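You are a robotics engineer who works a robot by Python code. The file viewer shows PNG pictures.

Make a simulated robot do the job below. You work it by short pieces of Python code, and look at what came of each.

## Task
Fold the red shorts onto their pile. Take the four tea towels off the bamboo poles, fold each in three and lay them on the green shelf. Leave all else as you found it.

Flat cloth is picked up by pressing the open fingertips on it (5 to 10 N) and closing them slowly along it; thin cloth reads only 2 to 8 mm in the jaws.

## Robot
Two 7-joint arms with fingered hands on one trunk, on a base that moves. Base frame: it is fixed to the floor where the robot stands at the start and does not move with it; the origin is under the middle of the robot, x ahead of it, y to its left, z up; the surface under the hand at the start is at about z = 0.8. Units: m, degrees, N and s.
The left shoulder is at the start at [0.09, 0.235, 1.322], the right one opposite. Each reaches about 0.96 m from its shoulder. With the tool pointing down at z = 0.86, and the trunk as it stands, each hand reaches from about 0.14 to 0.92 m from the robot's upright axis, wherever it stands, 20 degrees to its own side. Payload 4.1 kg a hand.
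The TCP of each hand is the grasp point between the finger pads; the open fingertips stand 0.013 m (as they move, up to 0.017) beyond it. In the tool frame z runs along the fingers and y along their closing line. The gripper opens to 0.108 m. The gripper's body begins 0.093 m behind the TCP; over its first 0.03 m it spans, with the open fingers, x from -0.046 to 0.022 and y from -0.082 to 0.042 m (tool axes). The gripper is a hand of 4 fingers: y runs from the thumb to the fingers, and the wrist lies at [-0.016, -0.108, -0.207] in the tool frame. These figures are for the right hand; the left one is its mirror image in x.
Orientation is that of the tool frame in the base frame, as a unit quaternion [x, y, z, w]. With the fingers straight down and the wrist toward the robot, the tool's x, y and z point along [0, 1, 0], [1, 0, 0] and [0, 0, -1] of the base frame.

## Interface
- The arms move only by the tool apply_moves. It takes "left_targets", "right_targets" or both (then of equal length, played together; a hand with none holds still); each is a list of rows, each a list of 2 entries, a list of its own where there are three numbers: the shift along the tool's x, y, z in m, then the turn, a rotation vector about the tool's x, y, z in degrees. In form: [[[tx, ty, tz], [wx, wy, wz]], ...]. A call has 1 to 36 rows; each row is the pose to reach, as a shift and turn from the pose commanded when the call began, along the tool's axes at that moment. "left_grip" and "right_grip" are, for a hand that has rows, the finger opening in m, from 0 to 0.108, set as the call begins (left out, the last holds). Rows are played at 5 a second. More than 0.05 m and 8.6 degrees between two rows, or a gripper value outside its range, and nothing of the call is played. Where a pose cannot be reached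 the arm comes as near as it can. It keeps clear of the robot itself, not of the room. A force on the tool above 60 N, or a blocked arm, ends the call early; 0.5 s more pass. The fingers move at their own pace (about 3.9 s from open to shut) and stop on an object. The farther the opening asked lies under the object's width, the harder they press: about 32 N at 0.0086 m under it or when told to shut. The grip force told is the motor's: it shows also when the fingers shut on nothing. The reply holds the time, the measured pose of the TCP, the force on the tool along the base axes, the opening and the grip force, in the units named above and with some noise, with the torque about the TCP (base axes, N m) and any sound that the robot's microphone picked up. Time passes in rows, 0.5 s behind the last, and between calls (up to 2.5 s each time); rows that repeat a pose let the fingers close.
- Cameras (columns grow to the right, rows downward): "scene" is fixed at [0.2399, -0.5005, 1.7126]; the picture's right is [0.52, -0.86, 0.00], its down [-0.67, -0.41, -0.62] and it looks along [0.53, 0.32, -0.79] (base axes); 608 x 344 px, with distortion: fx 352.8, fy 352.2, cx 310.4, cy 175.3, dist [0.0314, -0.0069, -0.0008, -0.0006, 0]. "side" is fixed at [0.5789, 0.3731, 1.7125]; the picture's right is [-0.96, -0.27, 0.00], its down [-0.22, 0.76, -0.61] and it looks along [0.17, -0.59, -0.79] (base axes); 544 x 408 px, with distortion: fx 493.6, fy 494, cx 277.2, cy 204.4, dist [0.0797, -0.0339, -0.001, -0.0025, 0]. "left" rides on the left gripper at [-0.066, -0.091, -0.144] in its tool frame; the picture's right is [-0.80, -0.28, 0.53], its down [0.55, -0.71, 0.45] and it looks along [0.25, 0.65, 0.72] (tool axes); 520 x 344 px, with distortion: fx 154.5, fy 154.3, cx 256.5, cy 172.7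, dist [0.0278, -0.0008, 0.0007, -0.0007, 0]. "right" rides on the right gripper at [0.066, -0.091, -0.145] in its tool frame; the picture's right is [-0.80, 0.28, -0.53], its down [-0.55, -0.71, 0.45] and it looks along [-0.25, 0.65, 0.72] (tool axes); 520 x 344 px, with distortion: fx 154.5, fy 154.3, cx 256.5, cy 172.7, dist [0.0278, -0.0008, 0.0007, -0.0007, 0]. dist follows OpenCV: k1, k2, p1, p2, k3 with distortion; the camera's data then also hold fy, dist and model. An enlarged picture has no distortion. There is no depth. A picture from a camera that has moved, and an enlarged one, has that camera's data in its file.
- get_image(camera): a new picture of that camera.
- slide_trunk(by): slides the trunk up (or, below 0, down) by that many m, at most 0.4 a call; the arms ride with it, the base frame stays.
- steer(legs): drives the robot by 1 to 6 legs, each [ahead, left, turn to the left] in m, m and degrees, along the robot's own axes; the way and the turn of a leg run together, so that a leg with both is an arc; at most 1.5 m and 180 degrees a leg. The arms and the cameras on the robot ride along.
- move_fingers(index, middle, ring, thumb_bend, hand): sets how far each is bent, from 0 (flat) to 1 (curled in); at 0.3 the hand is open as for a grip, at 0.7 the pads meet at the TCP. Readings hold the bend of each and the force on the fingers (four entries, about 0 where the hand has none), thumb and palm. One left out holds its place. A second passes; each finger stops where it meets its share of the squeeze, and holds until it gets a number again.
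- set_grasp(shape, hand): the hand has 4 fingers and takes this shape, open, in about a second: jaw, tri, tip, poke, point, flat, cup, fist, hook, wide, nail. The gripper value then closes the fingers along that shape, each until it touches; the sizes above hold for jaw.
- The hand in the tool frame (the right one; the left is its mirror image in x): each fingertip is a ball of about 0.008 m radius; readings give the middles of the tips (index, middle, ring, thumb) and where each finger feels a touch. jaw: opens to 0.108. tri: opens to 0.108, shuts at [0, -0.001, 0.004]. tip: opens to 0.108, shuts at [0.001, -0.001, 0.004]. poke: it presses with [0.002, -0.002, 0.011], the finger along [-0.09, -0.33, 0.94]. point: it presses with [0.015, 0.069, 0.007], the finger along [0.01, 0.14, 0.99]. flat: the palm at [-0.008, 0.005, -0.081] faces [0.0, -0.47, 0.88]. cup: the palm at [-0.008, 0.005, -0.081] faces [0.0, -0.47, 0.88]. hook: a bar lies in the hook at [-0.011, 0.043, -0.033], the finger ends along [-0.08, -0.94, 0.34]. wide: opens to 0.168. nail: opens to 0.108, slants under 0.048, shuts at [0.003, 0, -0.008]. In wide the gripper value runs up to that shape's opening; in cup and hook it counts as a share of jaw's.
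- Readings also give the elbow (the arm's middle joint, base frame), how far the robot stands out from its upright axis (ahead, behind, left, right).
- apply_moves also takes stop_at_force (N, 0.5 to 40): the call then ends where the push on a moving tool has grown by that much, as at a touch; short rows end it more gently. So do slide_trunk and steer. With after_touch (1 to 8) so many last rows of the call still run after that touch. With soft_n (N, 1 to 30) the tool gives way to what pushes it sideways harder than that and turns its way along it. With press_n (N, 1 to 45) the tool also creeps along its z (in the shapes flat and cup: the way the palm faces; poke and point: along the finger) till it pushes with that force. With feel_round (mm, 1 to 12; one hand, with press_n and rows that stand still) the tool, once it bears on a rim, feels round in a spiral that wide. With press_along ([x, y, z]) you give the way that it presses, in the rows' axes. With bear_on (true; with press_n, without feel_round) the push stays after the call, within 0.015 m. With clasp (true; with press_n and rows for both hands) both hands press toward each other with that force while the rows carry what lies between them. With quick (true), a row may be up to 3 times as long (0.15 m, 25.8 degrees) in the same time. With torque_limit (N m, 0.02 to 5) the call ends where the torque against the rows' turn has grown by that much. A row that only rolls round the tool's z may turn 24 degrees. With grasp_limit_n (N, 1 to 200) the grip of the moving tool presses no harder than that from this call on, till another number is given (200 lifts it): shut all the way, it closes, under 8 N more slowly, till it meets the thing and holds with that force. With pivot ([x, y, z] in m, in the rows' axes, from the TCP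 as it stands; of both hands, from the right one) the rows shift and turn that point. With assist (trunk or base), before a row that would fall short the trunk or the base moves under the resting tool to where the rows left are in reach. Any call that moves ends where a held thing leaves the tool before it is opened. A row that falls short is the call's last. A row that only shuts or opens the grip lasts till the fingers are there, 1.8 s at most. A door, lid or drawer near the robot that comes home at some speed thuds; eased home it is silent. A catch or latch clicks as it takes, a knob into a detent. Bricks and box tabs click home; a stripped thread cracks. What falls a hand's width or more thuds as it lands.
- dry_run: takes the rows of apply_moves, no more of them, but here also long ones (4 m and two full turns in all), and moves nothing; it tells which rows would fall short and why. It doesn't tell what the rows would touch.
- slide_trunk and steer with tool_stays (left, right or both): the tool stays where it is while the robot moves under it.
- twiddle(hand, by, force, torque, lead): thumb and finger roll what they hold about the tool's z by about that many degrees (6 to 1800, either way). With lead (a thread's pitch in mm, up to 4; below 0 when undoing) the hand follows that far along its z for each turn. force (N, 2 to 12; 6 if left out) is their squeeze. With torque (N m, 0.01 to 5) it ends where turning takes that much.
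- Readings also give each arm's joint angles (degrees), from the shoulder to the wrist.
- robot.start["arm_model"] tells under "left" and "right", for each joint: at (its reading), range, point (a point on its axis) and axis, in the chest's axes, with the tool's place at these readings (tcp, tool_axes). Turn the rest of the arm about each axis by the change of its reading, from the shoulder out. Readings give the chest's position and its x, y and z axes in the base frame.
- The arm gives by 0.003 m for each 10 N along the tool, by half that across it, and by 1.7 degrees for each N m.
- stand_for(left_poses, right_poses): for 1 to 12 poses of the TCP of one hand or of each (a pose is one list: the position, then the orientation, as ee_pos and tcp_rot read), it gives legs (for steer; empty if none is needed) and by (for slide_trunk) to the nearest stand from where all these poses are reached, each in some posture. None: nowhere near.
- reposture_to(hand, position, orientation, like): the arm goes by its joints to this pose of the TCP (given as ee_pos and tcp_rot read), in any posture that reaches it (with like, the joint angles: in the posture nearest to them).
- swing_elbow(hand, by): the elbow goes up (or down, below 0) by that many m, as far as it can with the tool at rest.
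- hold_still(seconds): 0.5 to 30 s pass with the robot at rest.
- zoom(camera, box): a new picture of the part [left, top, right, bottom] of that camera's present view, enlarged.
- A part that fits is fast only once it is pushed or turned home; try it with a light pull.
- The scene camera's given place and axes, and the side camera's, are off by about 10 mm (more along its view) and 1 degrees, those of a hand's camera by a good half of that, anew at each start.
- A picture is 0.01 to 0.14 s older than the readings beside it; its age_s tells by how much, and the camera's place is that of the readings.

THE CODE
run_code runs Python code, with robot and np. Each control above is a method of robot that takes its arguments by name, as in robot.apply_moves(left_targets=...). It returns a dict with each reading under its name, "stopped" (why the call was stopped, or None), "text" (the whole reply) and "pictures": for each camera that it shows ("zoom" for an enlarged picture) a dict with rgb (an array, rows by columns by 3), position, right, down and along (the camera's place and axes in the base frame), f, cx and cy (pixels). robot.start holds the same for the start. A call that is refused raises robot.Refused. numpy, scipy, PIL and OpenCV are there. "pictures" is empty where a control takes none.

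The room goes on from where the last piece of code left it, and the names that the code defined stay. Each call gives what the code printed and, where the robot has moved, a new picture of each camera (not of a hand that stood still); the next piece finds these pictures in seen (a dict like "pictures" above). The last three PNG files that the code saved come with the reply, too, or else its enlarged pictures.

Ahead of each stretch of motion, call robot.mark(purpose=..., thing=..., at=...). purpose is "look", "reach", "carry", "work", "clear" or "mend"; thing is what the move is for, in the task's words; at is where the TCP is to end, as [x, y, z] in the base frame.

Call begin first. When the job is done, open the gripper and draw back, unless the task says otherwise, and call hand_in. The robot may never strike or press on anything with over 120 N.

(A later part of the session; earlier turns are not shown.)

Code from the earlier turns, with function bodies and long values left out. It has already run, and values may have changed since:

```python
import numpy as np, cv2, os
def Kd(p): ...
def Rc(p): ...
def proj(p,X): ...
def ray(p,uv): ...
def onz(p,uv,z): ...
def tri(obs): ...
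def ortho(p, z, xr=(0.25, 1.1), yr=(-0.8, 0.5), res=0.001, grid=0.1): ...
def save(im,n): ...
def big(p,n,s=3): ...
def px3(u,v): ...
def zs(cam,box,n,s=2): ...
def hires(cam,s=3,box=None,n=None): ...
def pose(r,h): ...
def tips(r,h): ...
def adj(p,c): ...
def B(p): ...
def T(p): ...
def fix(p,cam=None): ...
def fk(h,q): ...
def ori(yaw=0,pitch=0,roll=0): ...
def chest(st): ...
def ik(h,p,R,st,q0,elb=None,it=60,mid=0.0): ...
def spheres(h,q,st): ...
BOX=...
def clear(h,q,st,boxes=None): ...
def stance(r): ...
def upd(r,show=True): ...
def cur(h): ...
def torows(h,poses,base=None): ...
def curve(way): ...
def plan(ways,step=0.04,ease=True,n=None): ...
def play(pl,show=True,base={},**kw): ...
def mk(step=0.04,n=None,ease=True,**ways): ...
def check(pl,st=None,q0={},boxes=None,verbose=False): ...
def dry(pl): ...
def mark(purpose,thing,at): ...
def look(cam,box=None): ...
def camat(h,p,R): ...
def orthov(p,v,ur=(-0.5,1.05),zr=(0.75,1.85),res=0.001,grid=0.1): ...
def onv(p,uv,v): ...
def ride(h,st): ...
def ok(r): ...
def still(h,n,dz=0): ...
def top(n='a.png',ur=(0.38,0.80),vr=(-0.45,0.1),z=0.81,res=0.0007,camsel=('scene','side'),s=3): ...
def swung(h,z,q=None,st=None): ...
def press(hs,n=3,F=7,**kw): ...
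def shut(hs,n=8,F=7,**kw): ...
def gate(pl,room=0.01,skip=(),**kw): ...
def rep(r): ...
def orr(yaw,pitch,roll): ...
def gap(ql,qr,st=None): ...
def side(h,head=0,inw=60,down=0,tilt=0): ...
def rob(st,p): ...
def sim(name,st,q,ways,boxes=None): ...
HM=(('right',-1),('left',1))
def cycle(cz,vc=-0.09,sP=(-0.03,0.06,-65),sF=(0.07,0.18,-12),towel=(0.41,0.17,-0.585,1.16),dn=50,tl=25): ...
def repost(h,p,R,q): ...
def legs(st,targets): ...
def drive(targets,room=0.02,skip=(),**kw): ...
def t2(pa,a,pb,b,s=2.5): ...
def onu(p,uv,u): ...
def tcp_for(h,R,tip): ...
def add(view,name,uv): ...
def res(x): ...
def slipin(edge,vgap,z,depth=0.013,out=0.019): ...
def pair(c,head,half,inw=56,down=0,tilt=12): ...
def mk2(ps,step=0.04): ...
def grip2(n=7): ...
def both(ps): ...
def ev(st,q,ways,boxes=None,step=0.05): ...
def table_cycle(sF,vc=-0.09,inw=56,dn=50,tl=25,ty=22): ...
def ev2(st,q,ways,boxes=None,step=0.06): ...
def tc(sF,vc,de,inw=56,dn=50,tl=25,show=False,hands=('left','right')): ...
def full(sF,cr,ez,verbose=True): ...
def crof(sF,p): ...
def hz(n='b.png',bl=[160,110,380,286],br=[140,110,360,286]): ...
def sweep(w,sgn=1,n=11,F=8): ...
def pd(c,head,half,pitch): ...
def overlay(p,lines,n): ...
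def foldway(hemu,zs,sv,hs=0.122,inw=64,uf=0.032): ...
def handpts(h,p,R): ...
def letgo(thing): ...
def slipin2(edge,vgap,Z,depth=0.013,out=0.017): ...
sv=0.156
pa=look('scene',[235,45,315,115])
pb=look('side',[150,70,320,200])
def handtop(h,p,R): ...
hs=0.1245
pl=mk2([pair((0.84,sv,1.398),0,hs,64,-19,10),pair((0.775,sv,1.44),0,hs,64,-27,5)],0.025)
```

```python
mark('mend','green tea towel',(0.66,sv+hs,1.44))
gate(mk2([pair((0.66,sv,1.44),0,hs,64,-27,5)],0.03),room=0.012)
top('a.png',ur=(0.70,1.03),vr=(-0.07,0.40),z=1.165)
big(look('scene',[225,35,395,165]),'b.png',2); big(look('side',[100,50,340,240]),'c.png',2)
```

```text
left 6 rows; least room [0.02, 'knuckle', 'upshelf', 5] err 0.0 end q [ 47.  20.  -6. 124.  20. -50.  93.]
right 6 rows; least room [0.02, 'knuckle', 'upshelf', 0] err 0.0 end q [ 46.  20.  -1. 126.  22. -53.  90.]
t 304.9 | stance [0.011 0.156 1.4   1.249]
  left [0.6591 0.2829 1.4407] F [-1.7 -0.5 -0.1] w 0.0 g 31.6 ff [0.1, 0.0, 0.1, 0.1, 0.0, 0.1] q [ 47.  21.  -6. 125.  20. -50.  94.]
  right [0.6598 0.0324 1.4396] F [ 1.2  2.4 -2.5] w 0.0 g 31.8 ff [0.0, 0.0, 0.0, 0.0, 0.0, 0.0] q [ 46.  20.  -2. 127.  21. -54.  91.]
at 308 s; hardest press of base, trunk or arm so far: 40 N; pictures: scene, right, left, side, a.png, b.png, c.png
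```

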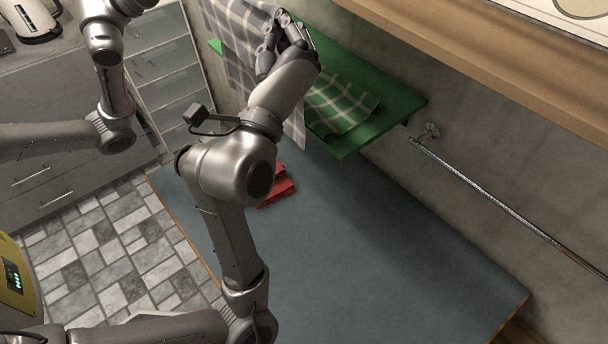

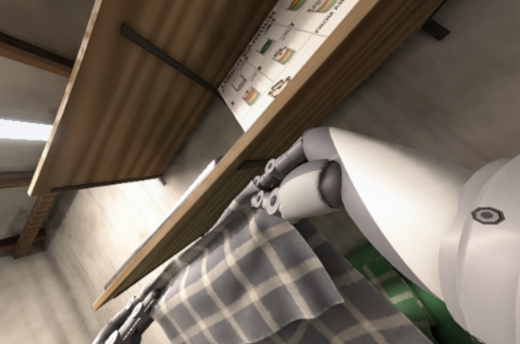

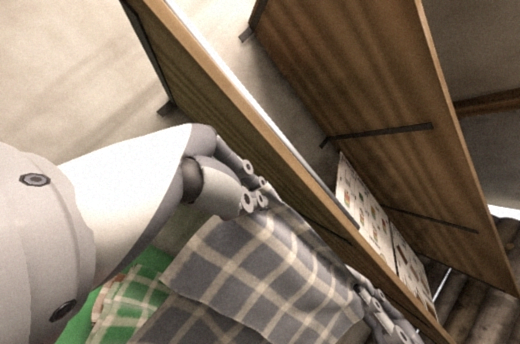

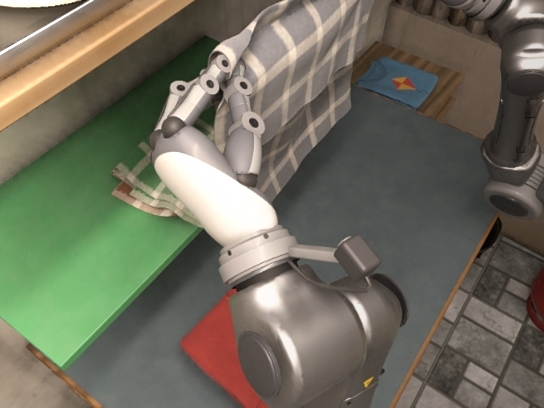

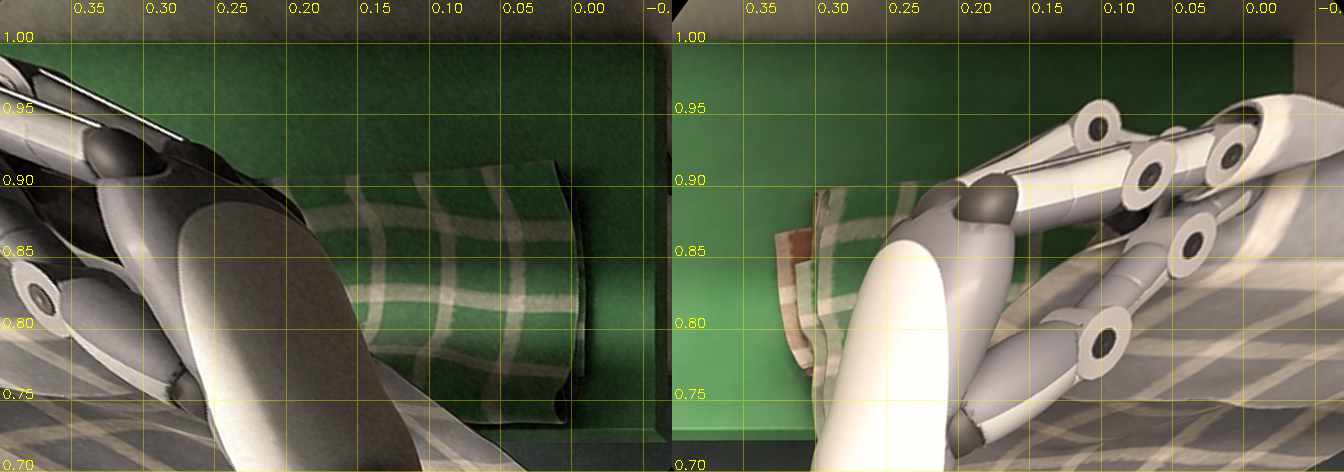

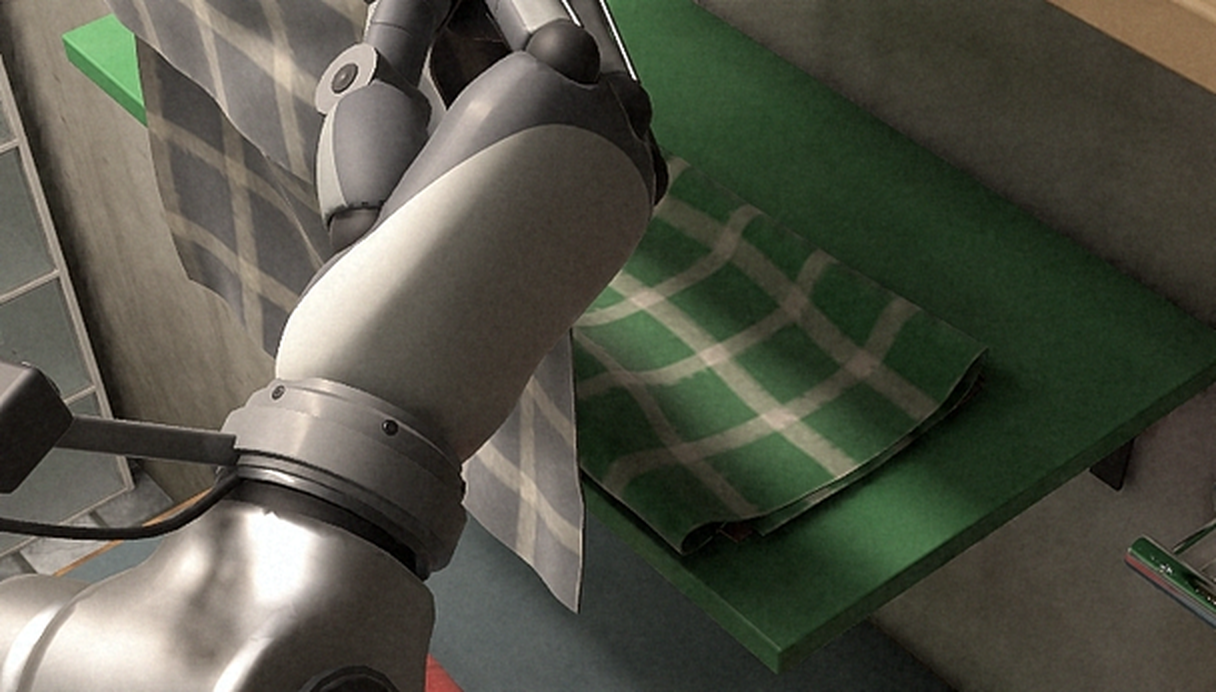

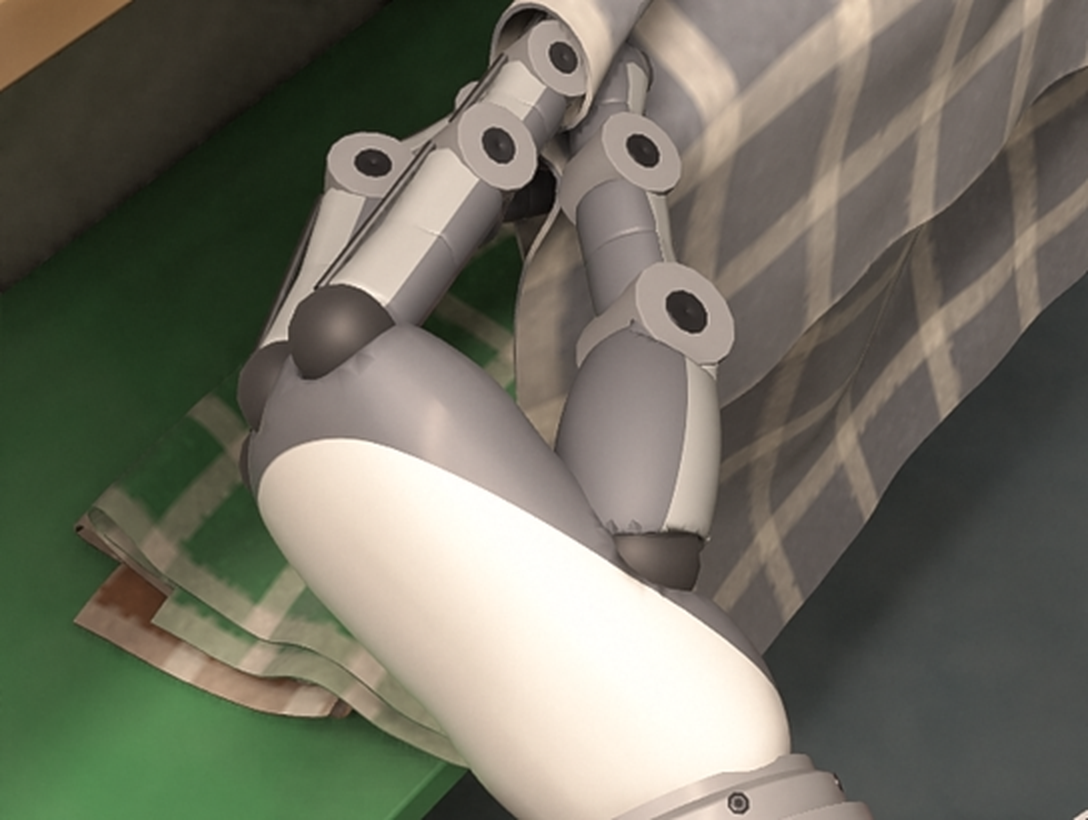

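```python
pa=look('scene',[225,35,395,165]); pb=look('side',[200,40,400,240]); big(pb,'b.png',2)
for u in (0.66,0.675,0.69):
    print(u,onu(pa,np.array([[577,611],[470,515],[240,320],[190,278]],float)/2,u).round(3).tolist())
print(onv(pa,np.array([[577,611]],float)/2,0.01).round(3),onv(pa,np.array([[190,278]],float)/2,0.30).round(3))
print(onu(pa,np.array([[683,553],[690,535],[600,478]],float)/2,0.74).round(3))
```

```text
0.66 [[0.66, -0.023, 1.207], [0.66, 0.042, 1.206], [0.66, 0.207, 1.196], [0.66, 0.249, 1.194]]
0.675 [[0.675, -0.002, 1.179], [0.675, 0.066, 1.178], [0.675, 0.24, 1.168], [0.675, 0.284, 1.165]]
0.69 [[0.69, 0.018, 1.151], [0.69, 0.09, 1.15], [0.69, 0.273, 1.139], [0.69, 0.319, 1.136]]
[[0.684 0.01  1.162]] [[0.682 0.3   1.152]]
[[0.74  0.011 1.157]
 [0.74  0.007 1.17 ]
 [0.74  0.064 1.159]]
at 312 s; hardest press of base, trunk or arm so far: 40 N; pictures: b.png
```

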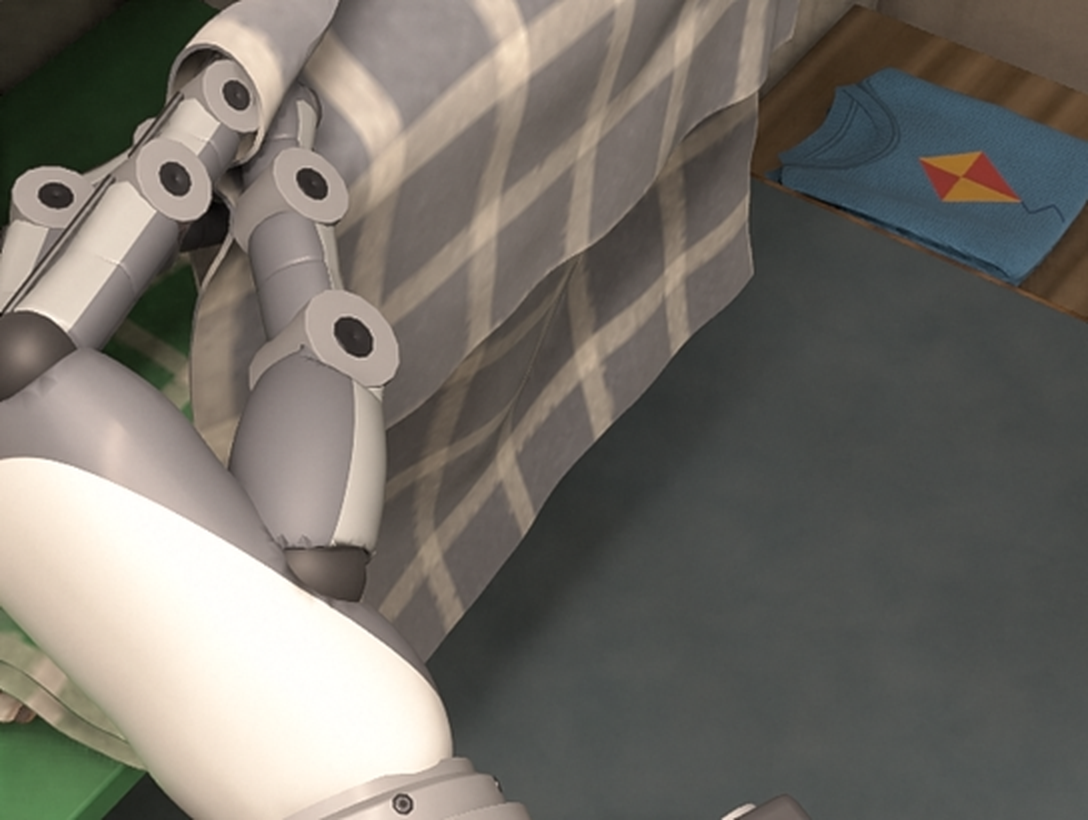

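```python
pa=look('left',[300,200,400,270]); pb=look('right',[200,125,300,195])
big(pa,'a.png',2); big(pb,'b.png',2)
big(look('side',[140,30,270,150]),'c.png',2)
```

```text
at 316 s; hardest press of base, trunk or arm so far: 40 N; pictures: a.png, b.png, c.png
```

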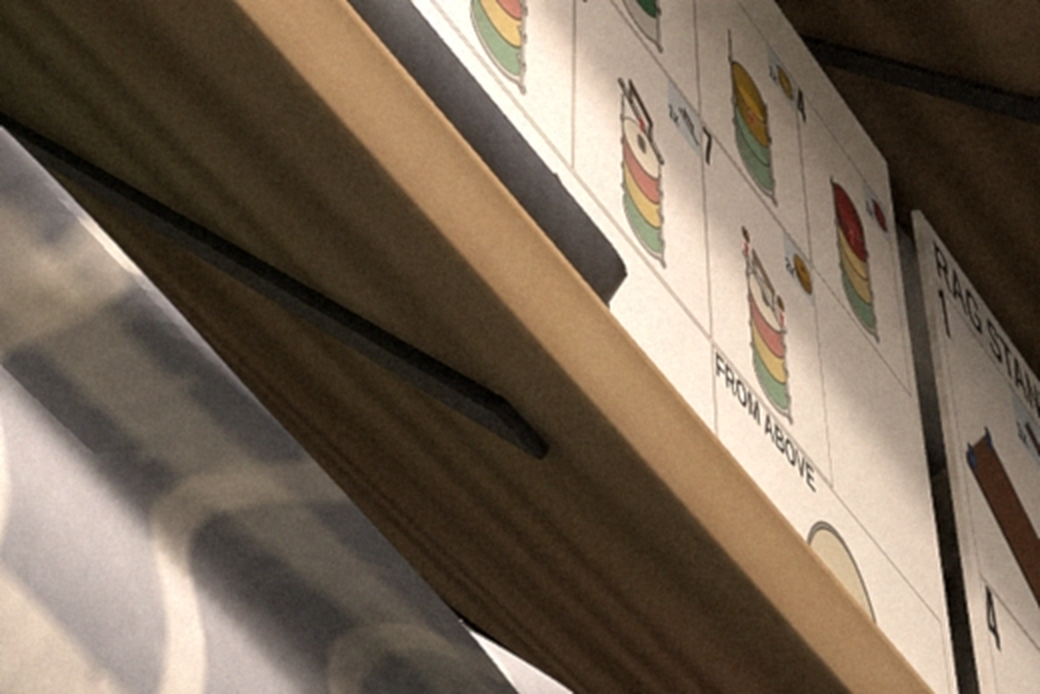

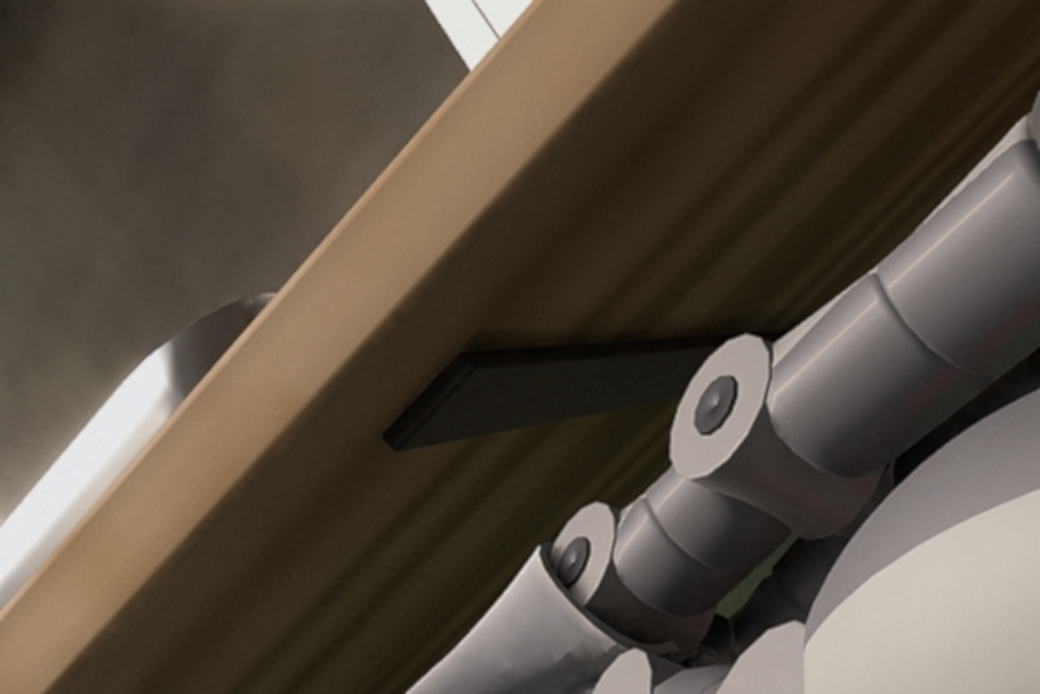

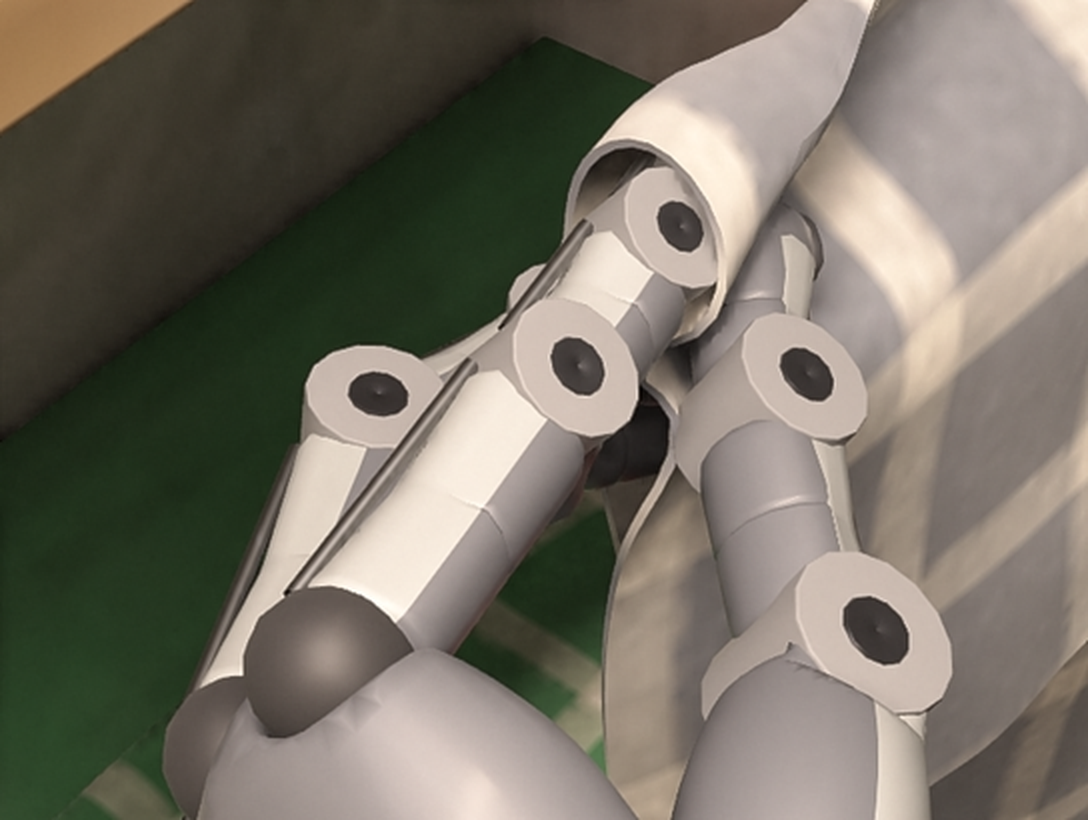

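```python
print(t2(pa,(495,412),pb,(397,450),2), t2(pa,(540,458),pb,(476,368),2), t2(pa,(503,397),pb,(384,434),2))
for dn,tl in ((-27,5),(-33,3),(-38,0)): print(dn,tl,handtop('right',np.array([0.8,0.03,1.455]),side('right',0,64,dn,tl)))
```

```text
(array([0.7121, 0.0471, 1.4998]), [1.8, 2.3]) (array([0.7122, 0.0282, 1.4999]), [1.4, 1.9]) (array([0.7124, 0.0472, 1.5033]), [1.7, 2.1])
-27 5 [1.476, 1.485, 1.488, 1.483, 1.469, 1.448, 1.455, 1.483, 1.45, 1.443]
-33 3 [1.476, 1.485, 1.487, 1.48, 1.463, 1.438, 1.45, 1.463, 1.452, 1.443]
-38 0 [1.477, 1.484, 1.486, 1.476, 1.457, 1.428, 1.445, 1.446, 1.454, 1.442]
at 316 s; hardest press of base, trunk or arm so far: 40 N; pictures: none, as the robot has not moved
```

```python
BOX['upshelf']=([0.675,-0.9,1.498],[1.02,0.9,1.54])
hs=0.1245
mark('carry','grey tea towel',(0.85,sv+hs,1.39))
pl=mk2([pair((0.70,sv,1.457),0,hs,64,-32,3),pair((0.755,sv,1.457),0,hs,64,-33,3),pair((0.803,sv,1.436),0,hs,64,-29,6),pair((0.85,sv,1.392),0,hs,64,-20,12)],0.019)
print(max(max(handtop(h,p,R)) for h in pl for p,R in pl[h]))
gate(pl,room=0.008)
top('a.png',ur=(0.70,1.03),vr=(-0.07,0.40),z=1.168)
```

```text
1.489
left 13 rows; least room [0.013, 'knuckle', 'upshelf', 2] err 0.0 end q [ 59.  24. -12.  88.  30. -34.  82.]
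right 13 rows; least room [0.013, 'knuckle', 'upshelf', 2] err 0.0 end q [ 56.  24.  -7.  91.  31. -37.  79.]
t 320.1 | stance [0.012 0.156 1.4   1.249]
  left [0.85   0.2801 1.3908] F [-4.4 -2.7 -1.1] w 0.0 g 31.6 ff [0.0, 0.0, 0.0, 0.0, 0.0, 0.1] q [ 59.  24. -11.  89.  30. -35.  81.]
  right [0.8502 0.0314 1.3927] F [ 0.5  3.7 -1.9] w 0.0 g 31.5 ff [0.0, 0.0, 0.0, 0.0, 0.0, 0.0] q [ 56.  24.  -7.  92.  30. -38.  79.]
at 321 s; hardest press of base, trunk or arm so far: 40 N; pictures: scene, right, left, side, a.png
```

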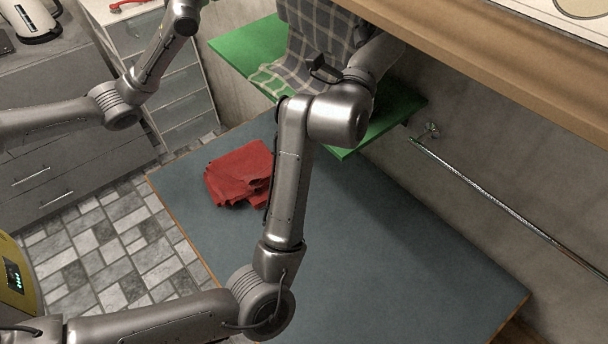

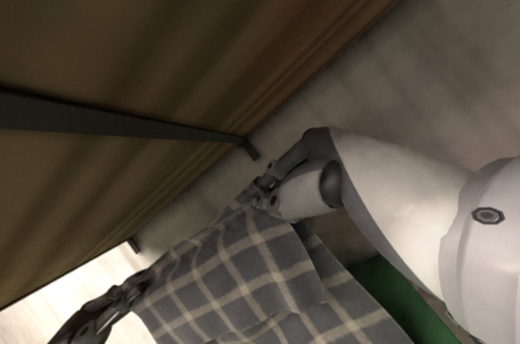

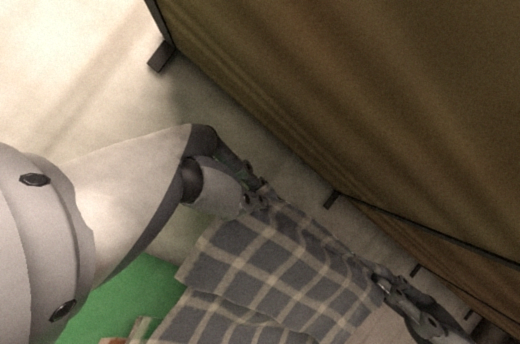

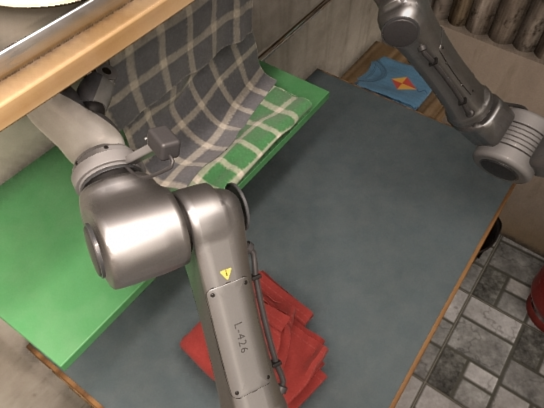

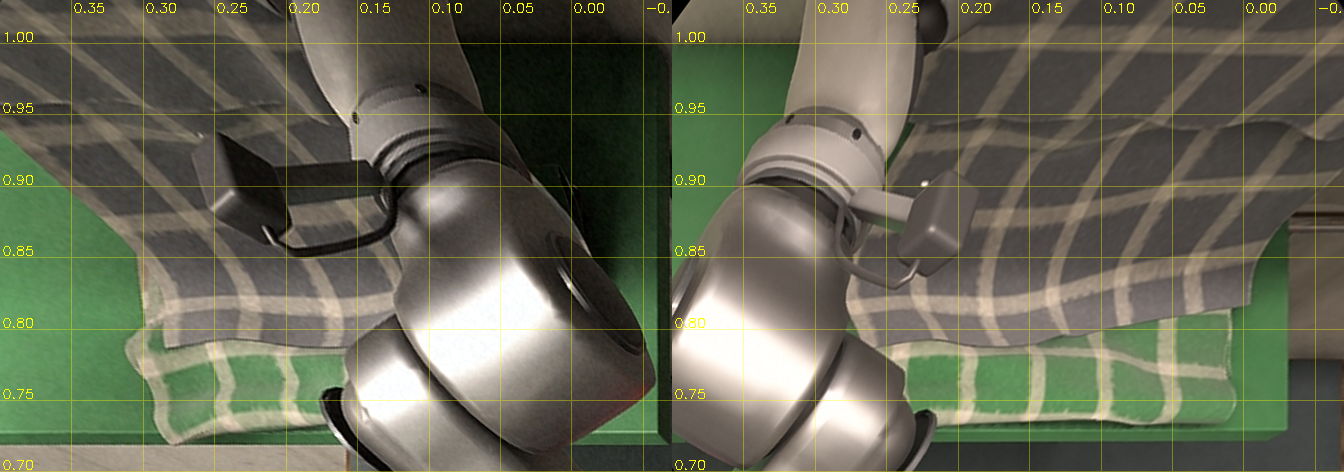

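```python
def pz(u,z,dn,tl,dzr=0,dur=0):
    P=pair((u,sv,z),0,hs,64,dn,tl); P['right']=(P['right'][0]+[dur,0,dzr],P['right'][1]); return P
mark('mend','grey tea towel',(0.712,sv+hs,1.457))
pl=mk2([pz(0.80,1.438,-29,6),pz(0.755,1.457,-33,3),pz(0.712,1.457,-33,3,-0.008)],0.024)
gate(pl,room=0.008)
top('a.png',ur=(0.66,1.03),vr=(-0.07,0.40),z=1.168)
```

```text
left 9 rows; least room [0.013, 'knuckle', 'upshelf', 5] err 0.0 end q [ 50.  19.  -5. 112.  23. -36.  87.]
right 9 rows; least room [0.013, 'knuckle', 'upshelf', 5] err 0.0 end q [ 48.  20.  -2. 115.  25. -38.  84.]
t 324.6 | stance [0.011 0.156 1.4   1.25 ]
  left [0.7115 0.281  1.4574] F [-2.3 -0.7 -1.6] w 0.0 g 32.6 ff [0.0, 0.0, 0.1, 0.0, 0.0, 0.0] q [ 50.  20.  -5. 113.  23. -37.  87.]
  right [0.7124 0.0313 1.4493] F [ 1.4  1.2 -2.2] w 0.0 g 32.2 ff [0.0, 0.0, 0.0, 0.1, 0.1, 0.0] q [ 48.  20.  -1. 116.  25. -39.  84.]
at 326 s; hardest press of base, trunk or arm so far: 40 N; pictures: scene, right, left, side, a.png
```

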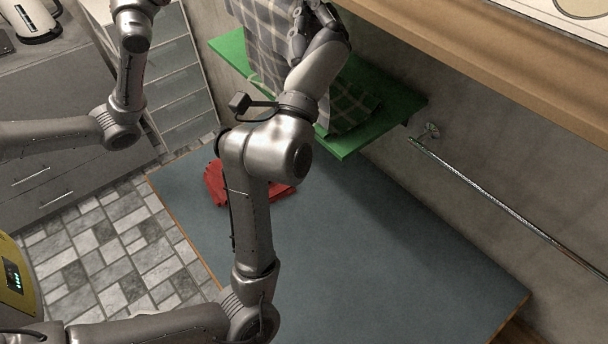

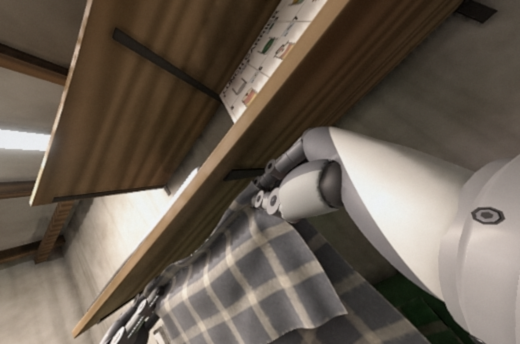

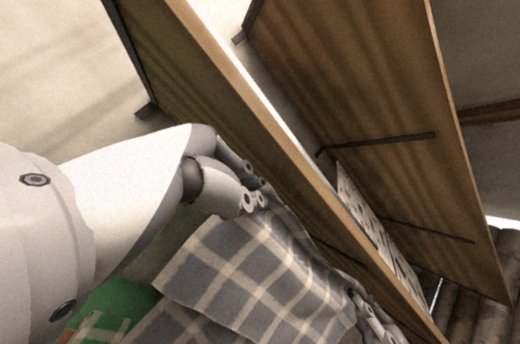

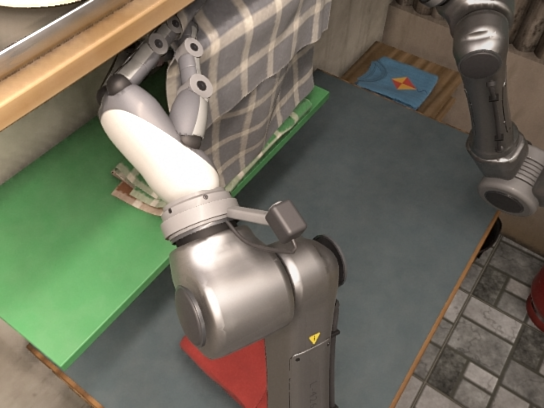

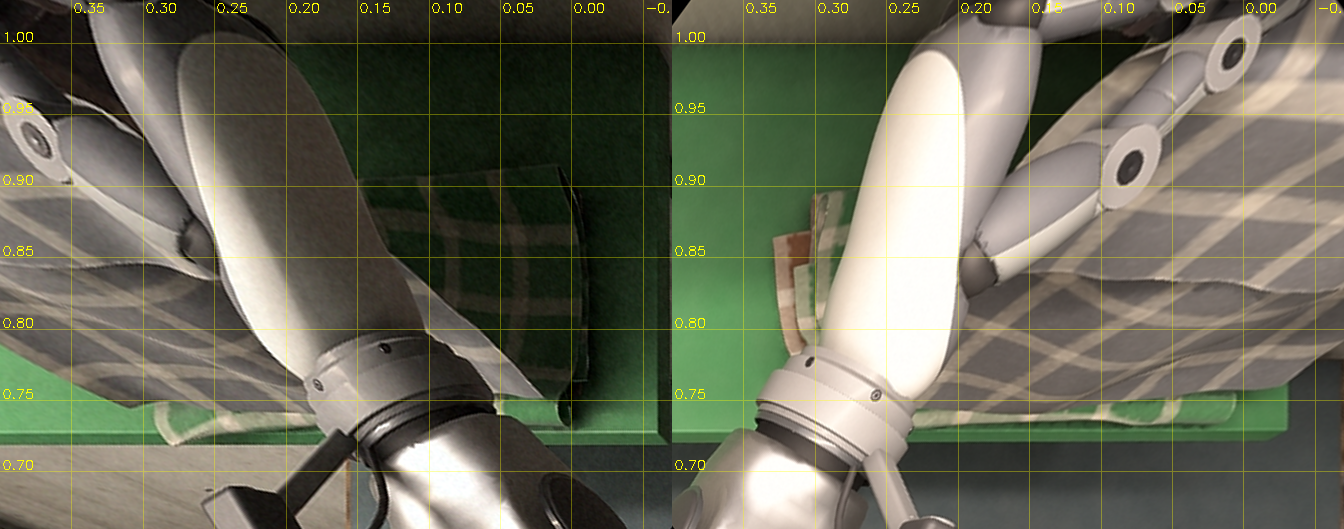

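```python
mark('carry','grey tea towel',(0.822,sv+hs,1.385))
pl=mk2([pz(0.731,1.449,-32,4,-0.011),pz(0.768,1.427,-28,7,-0.012),pz(0.822,1.383,-20,12,-0.010)],0.019)
gate(pl,room=0.008)
top('a.png',ur=(0.70,1.03),vr=(-0.07,0.40),z=1.168)
```

```text
left 9 rows; least room [0.016, 'knuckle', 'upshelf', 0] err 0.0 end q [ 55.  23. -10.  95.  27. -37.  83.]
right 9 rows; least room [0.026, 'knuckle', 'upshelf', 0] err 0.0 end q [ 52.  23.  -6.  98.  29. -40.  80.]
t 329.1 | stance [0.012 0.156 1.4   1.249]
  left [0.8225 0.2797 1.3827] F [-3.  -0.8  1.9] w 0.0 g 31.7 ff [0.1, 0.0, 0.0, 0.0, 0.1, 0.1] q [ 55.  22. -10.  96.  27. -38.  83.]
  right [0.8219 0.0318 1.3737] F [ 1.1  1.7 -2.6] w 0.0 g 32.0 ff [0.0, 0.0, 0.0, 0.1, 0.1, 0.1] q [ 52.  23.  -6.  99.  28. -39.  80.]
at 330 s; hardest press of base, trunk or arm so far: 40 N; pictures: scene, right, left, side, a.png
```

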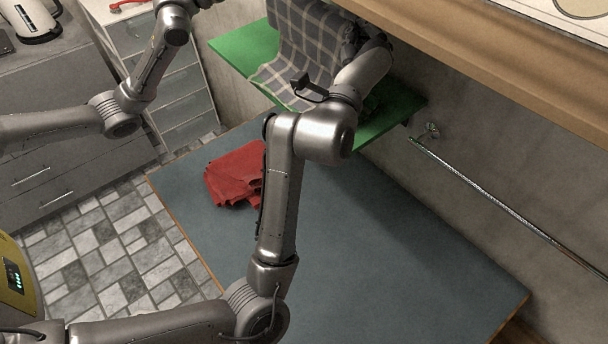

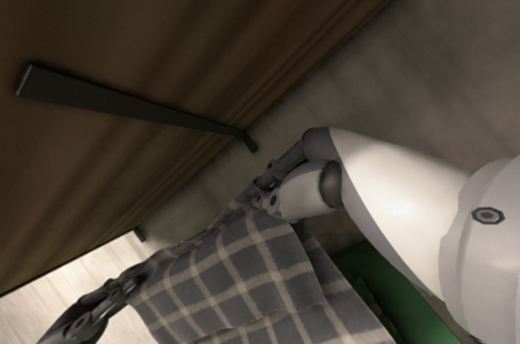

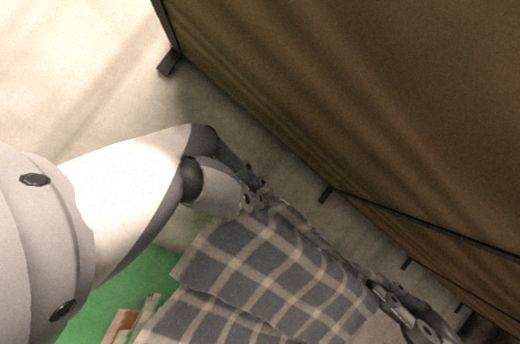

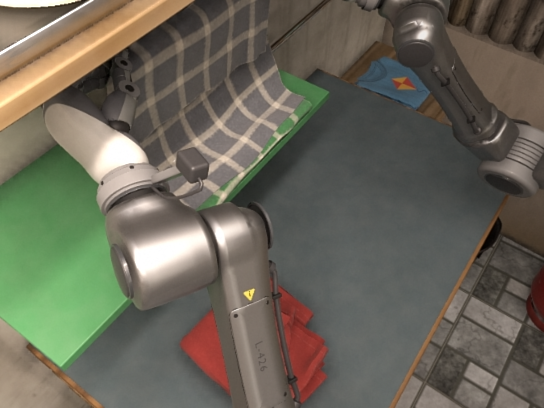

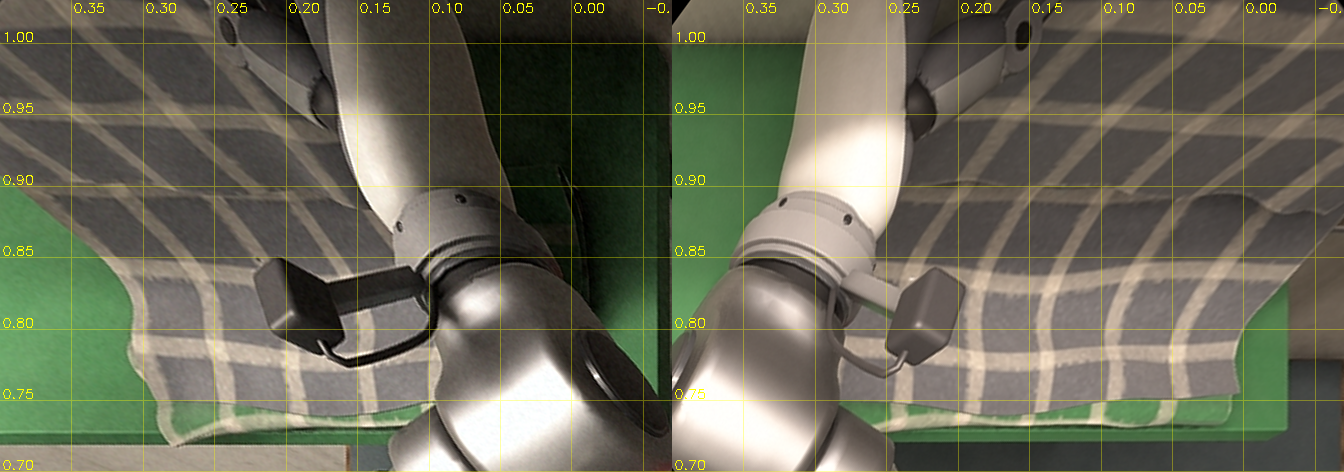

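```python
def foldway2(hemu,zs,sv,hs,uf=0.04,inw=64):
    W={}
    for h,m in HM:
        u0=hemu[h]; v=sv+m*hs; z=zs[h]
        W[h]=[((u0+0.128,v,z+0.178),side(h,0,inw,-14,16)),((u0+0.156,v,z+0.147),side(h,0,inw,-12,18)),((u0+0.143,v,z+0.122),side(h,0,inw,-13,20)),((u0+0.102,v,z+0.085),side(h,0,inw,-17,23)),((u0+0.062,v-m*0.001,z+0.053),side(h,0,inw,-22,25)),((u0+uf,v-m*0.001,z+0.041),side(h,0,inw,-25,25))]
    return W
W=foldway2({'left':0.749,'right':0.753},{'left':1.172,'right':1.165},sv,hs)
mark('work','grey tea towel',W['left'][-1][0])
BOX.pop('stack')
gate(mk(step=0.02,**W),room=0.003)
top('a.png',ur=(0.70,1.03),vr=(-0.07,0.40),z=1.172); hz('b.png',[130,100,430,340],[90,100,390,340])
```

```text
right 15 rows; least room [0.014, 'palm', 'shelf', 14] err 0.0 end q [ 34.  20. -11. 103.  17. -27.  70.]
left 15 rows; least room [0.022, 'palm', 'shelf', 14] err 0.0 end q [ 36.  19. -15. 101.  15. -27.  73.]
t 333.8 | stance [0.011 0.156 1.4   1.25 ]
  left [0.7889 0.2802 1.2139] F [-1.5 -3.  -1.2] w 0.0 g 32.2 ff [0.0, 0.1, 0.1, 0.0, 0.1, 0.0] q [ 36.  20. -15. 102.  16. -27.  73.]
  right [0.7916 0.0323 1.206 ] F [ 0.5  3.8 -0.9] w 0.0 g 31.4 ff [0.0, 0.0, 0.1, 0.1, 0.0, 0.0] q [ 34.  20. -11. 104.  16. -29.  71.]
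at 334 s; hardest press of base, trunk or arm so far: 40 N; pictures: scene, right, left, side, a.png, b.png
```

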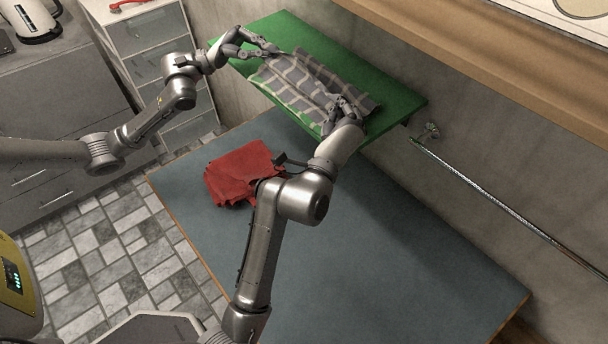

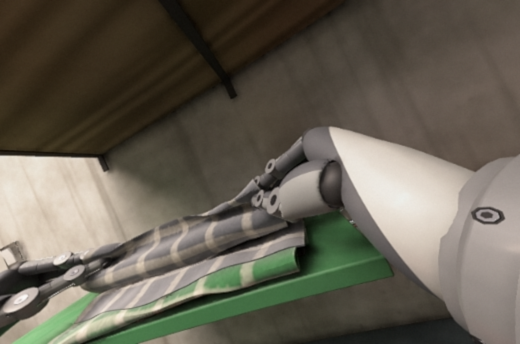

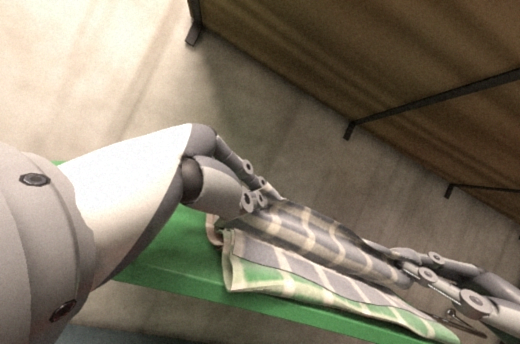

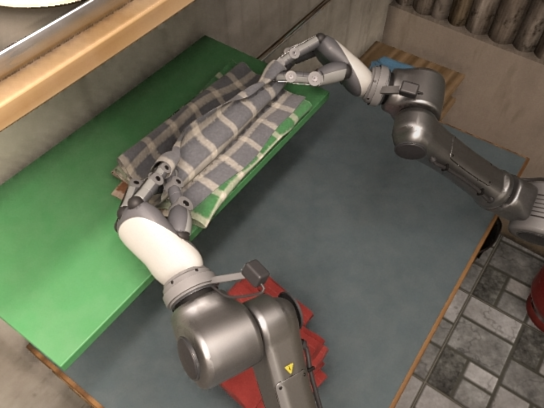

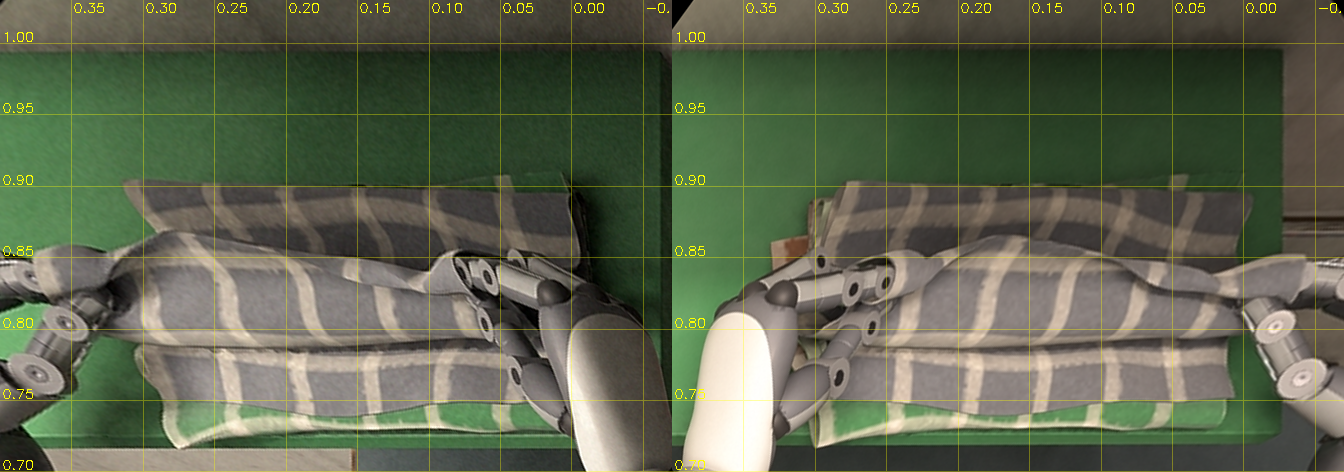

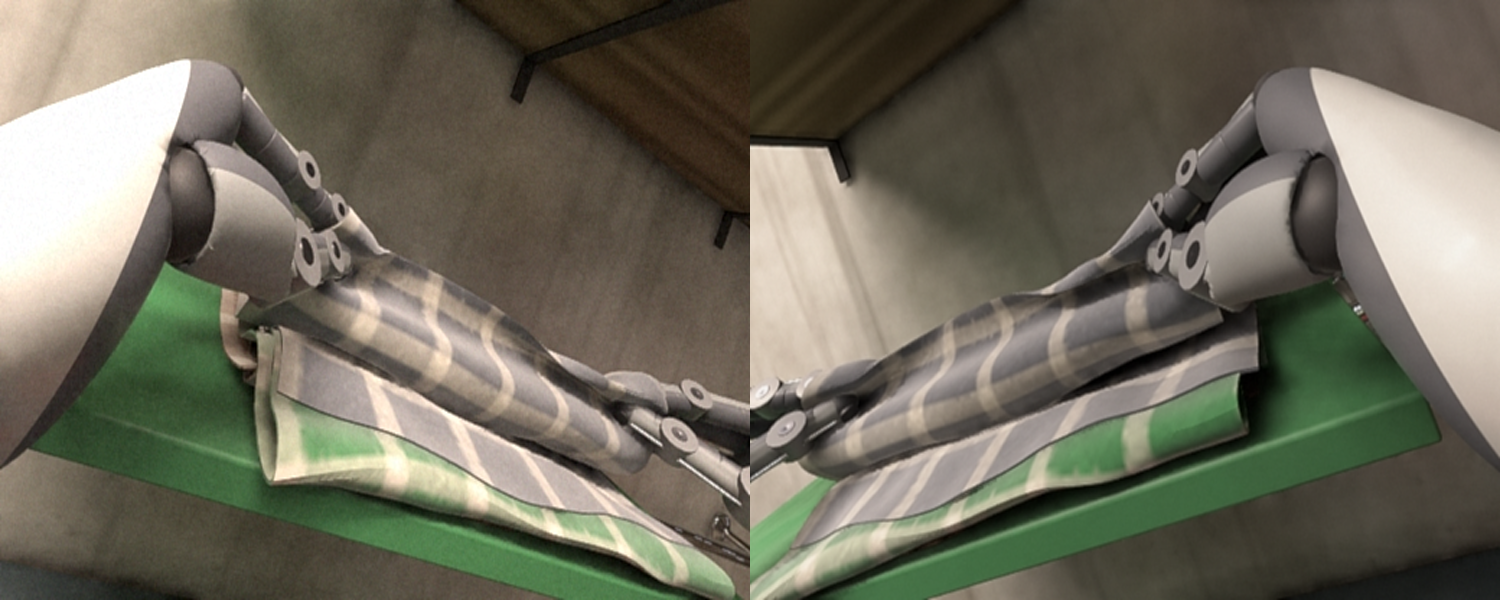

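```python
mark('work','grey tea towel',(0.767,0.28,1.21))
gate(mk(step=0.014,**{h:[(cur(h)[0]+np.array([-0.022,m*0.0005,-0.002]),side(h,0,64,-27,25))] for h,m in HM}),room=0.003)
top('a.png',ur=(0.70,1.03),vr=(-0.07,0.40),z=1.172); hz('b.png',[130,100,430,340],[90,100,390,340])
```

```text
right 3 rows; least room [0.017, 'palm', 'shelf', 2] err 0.0 end q [ 31.  20. -11. 106.  16. -26.  70.]
left 3 rows; least room [0.026, 'palm', 'shelf', 0] err 0.0 end q [ 33.  18. -15. 105.  14. -26.  72.]
t 334.9 | stance [0.01  0.156 1.4   1.25 ]
  left [0.7665 0.28   1.2111] F [ 0.8 -4.  -1. ] w 0.0 g 32.0 ff [0.1, 0.1, 0.1, 0.0, 0.1, 0.1] q [ 33.  19. -14. 106.  14. -26.  72.]
  right [0.7702 0.0315 1.2042] F [ 0.8  5.2 -2.5] w 0.0 g 32.0 ff [0.1, 0.1, 0.1, 0.0, 0.1, 0.0] q [ 31.  19. -11. 107.  15. -26.  69.]
at 335 s; hardest press of base, trunk or arm so far: 40 N; pictures: scene, right, left, side, a.png, b.png
```

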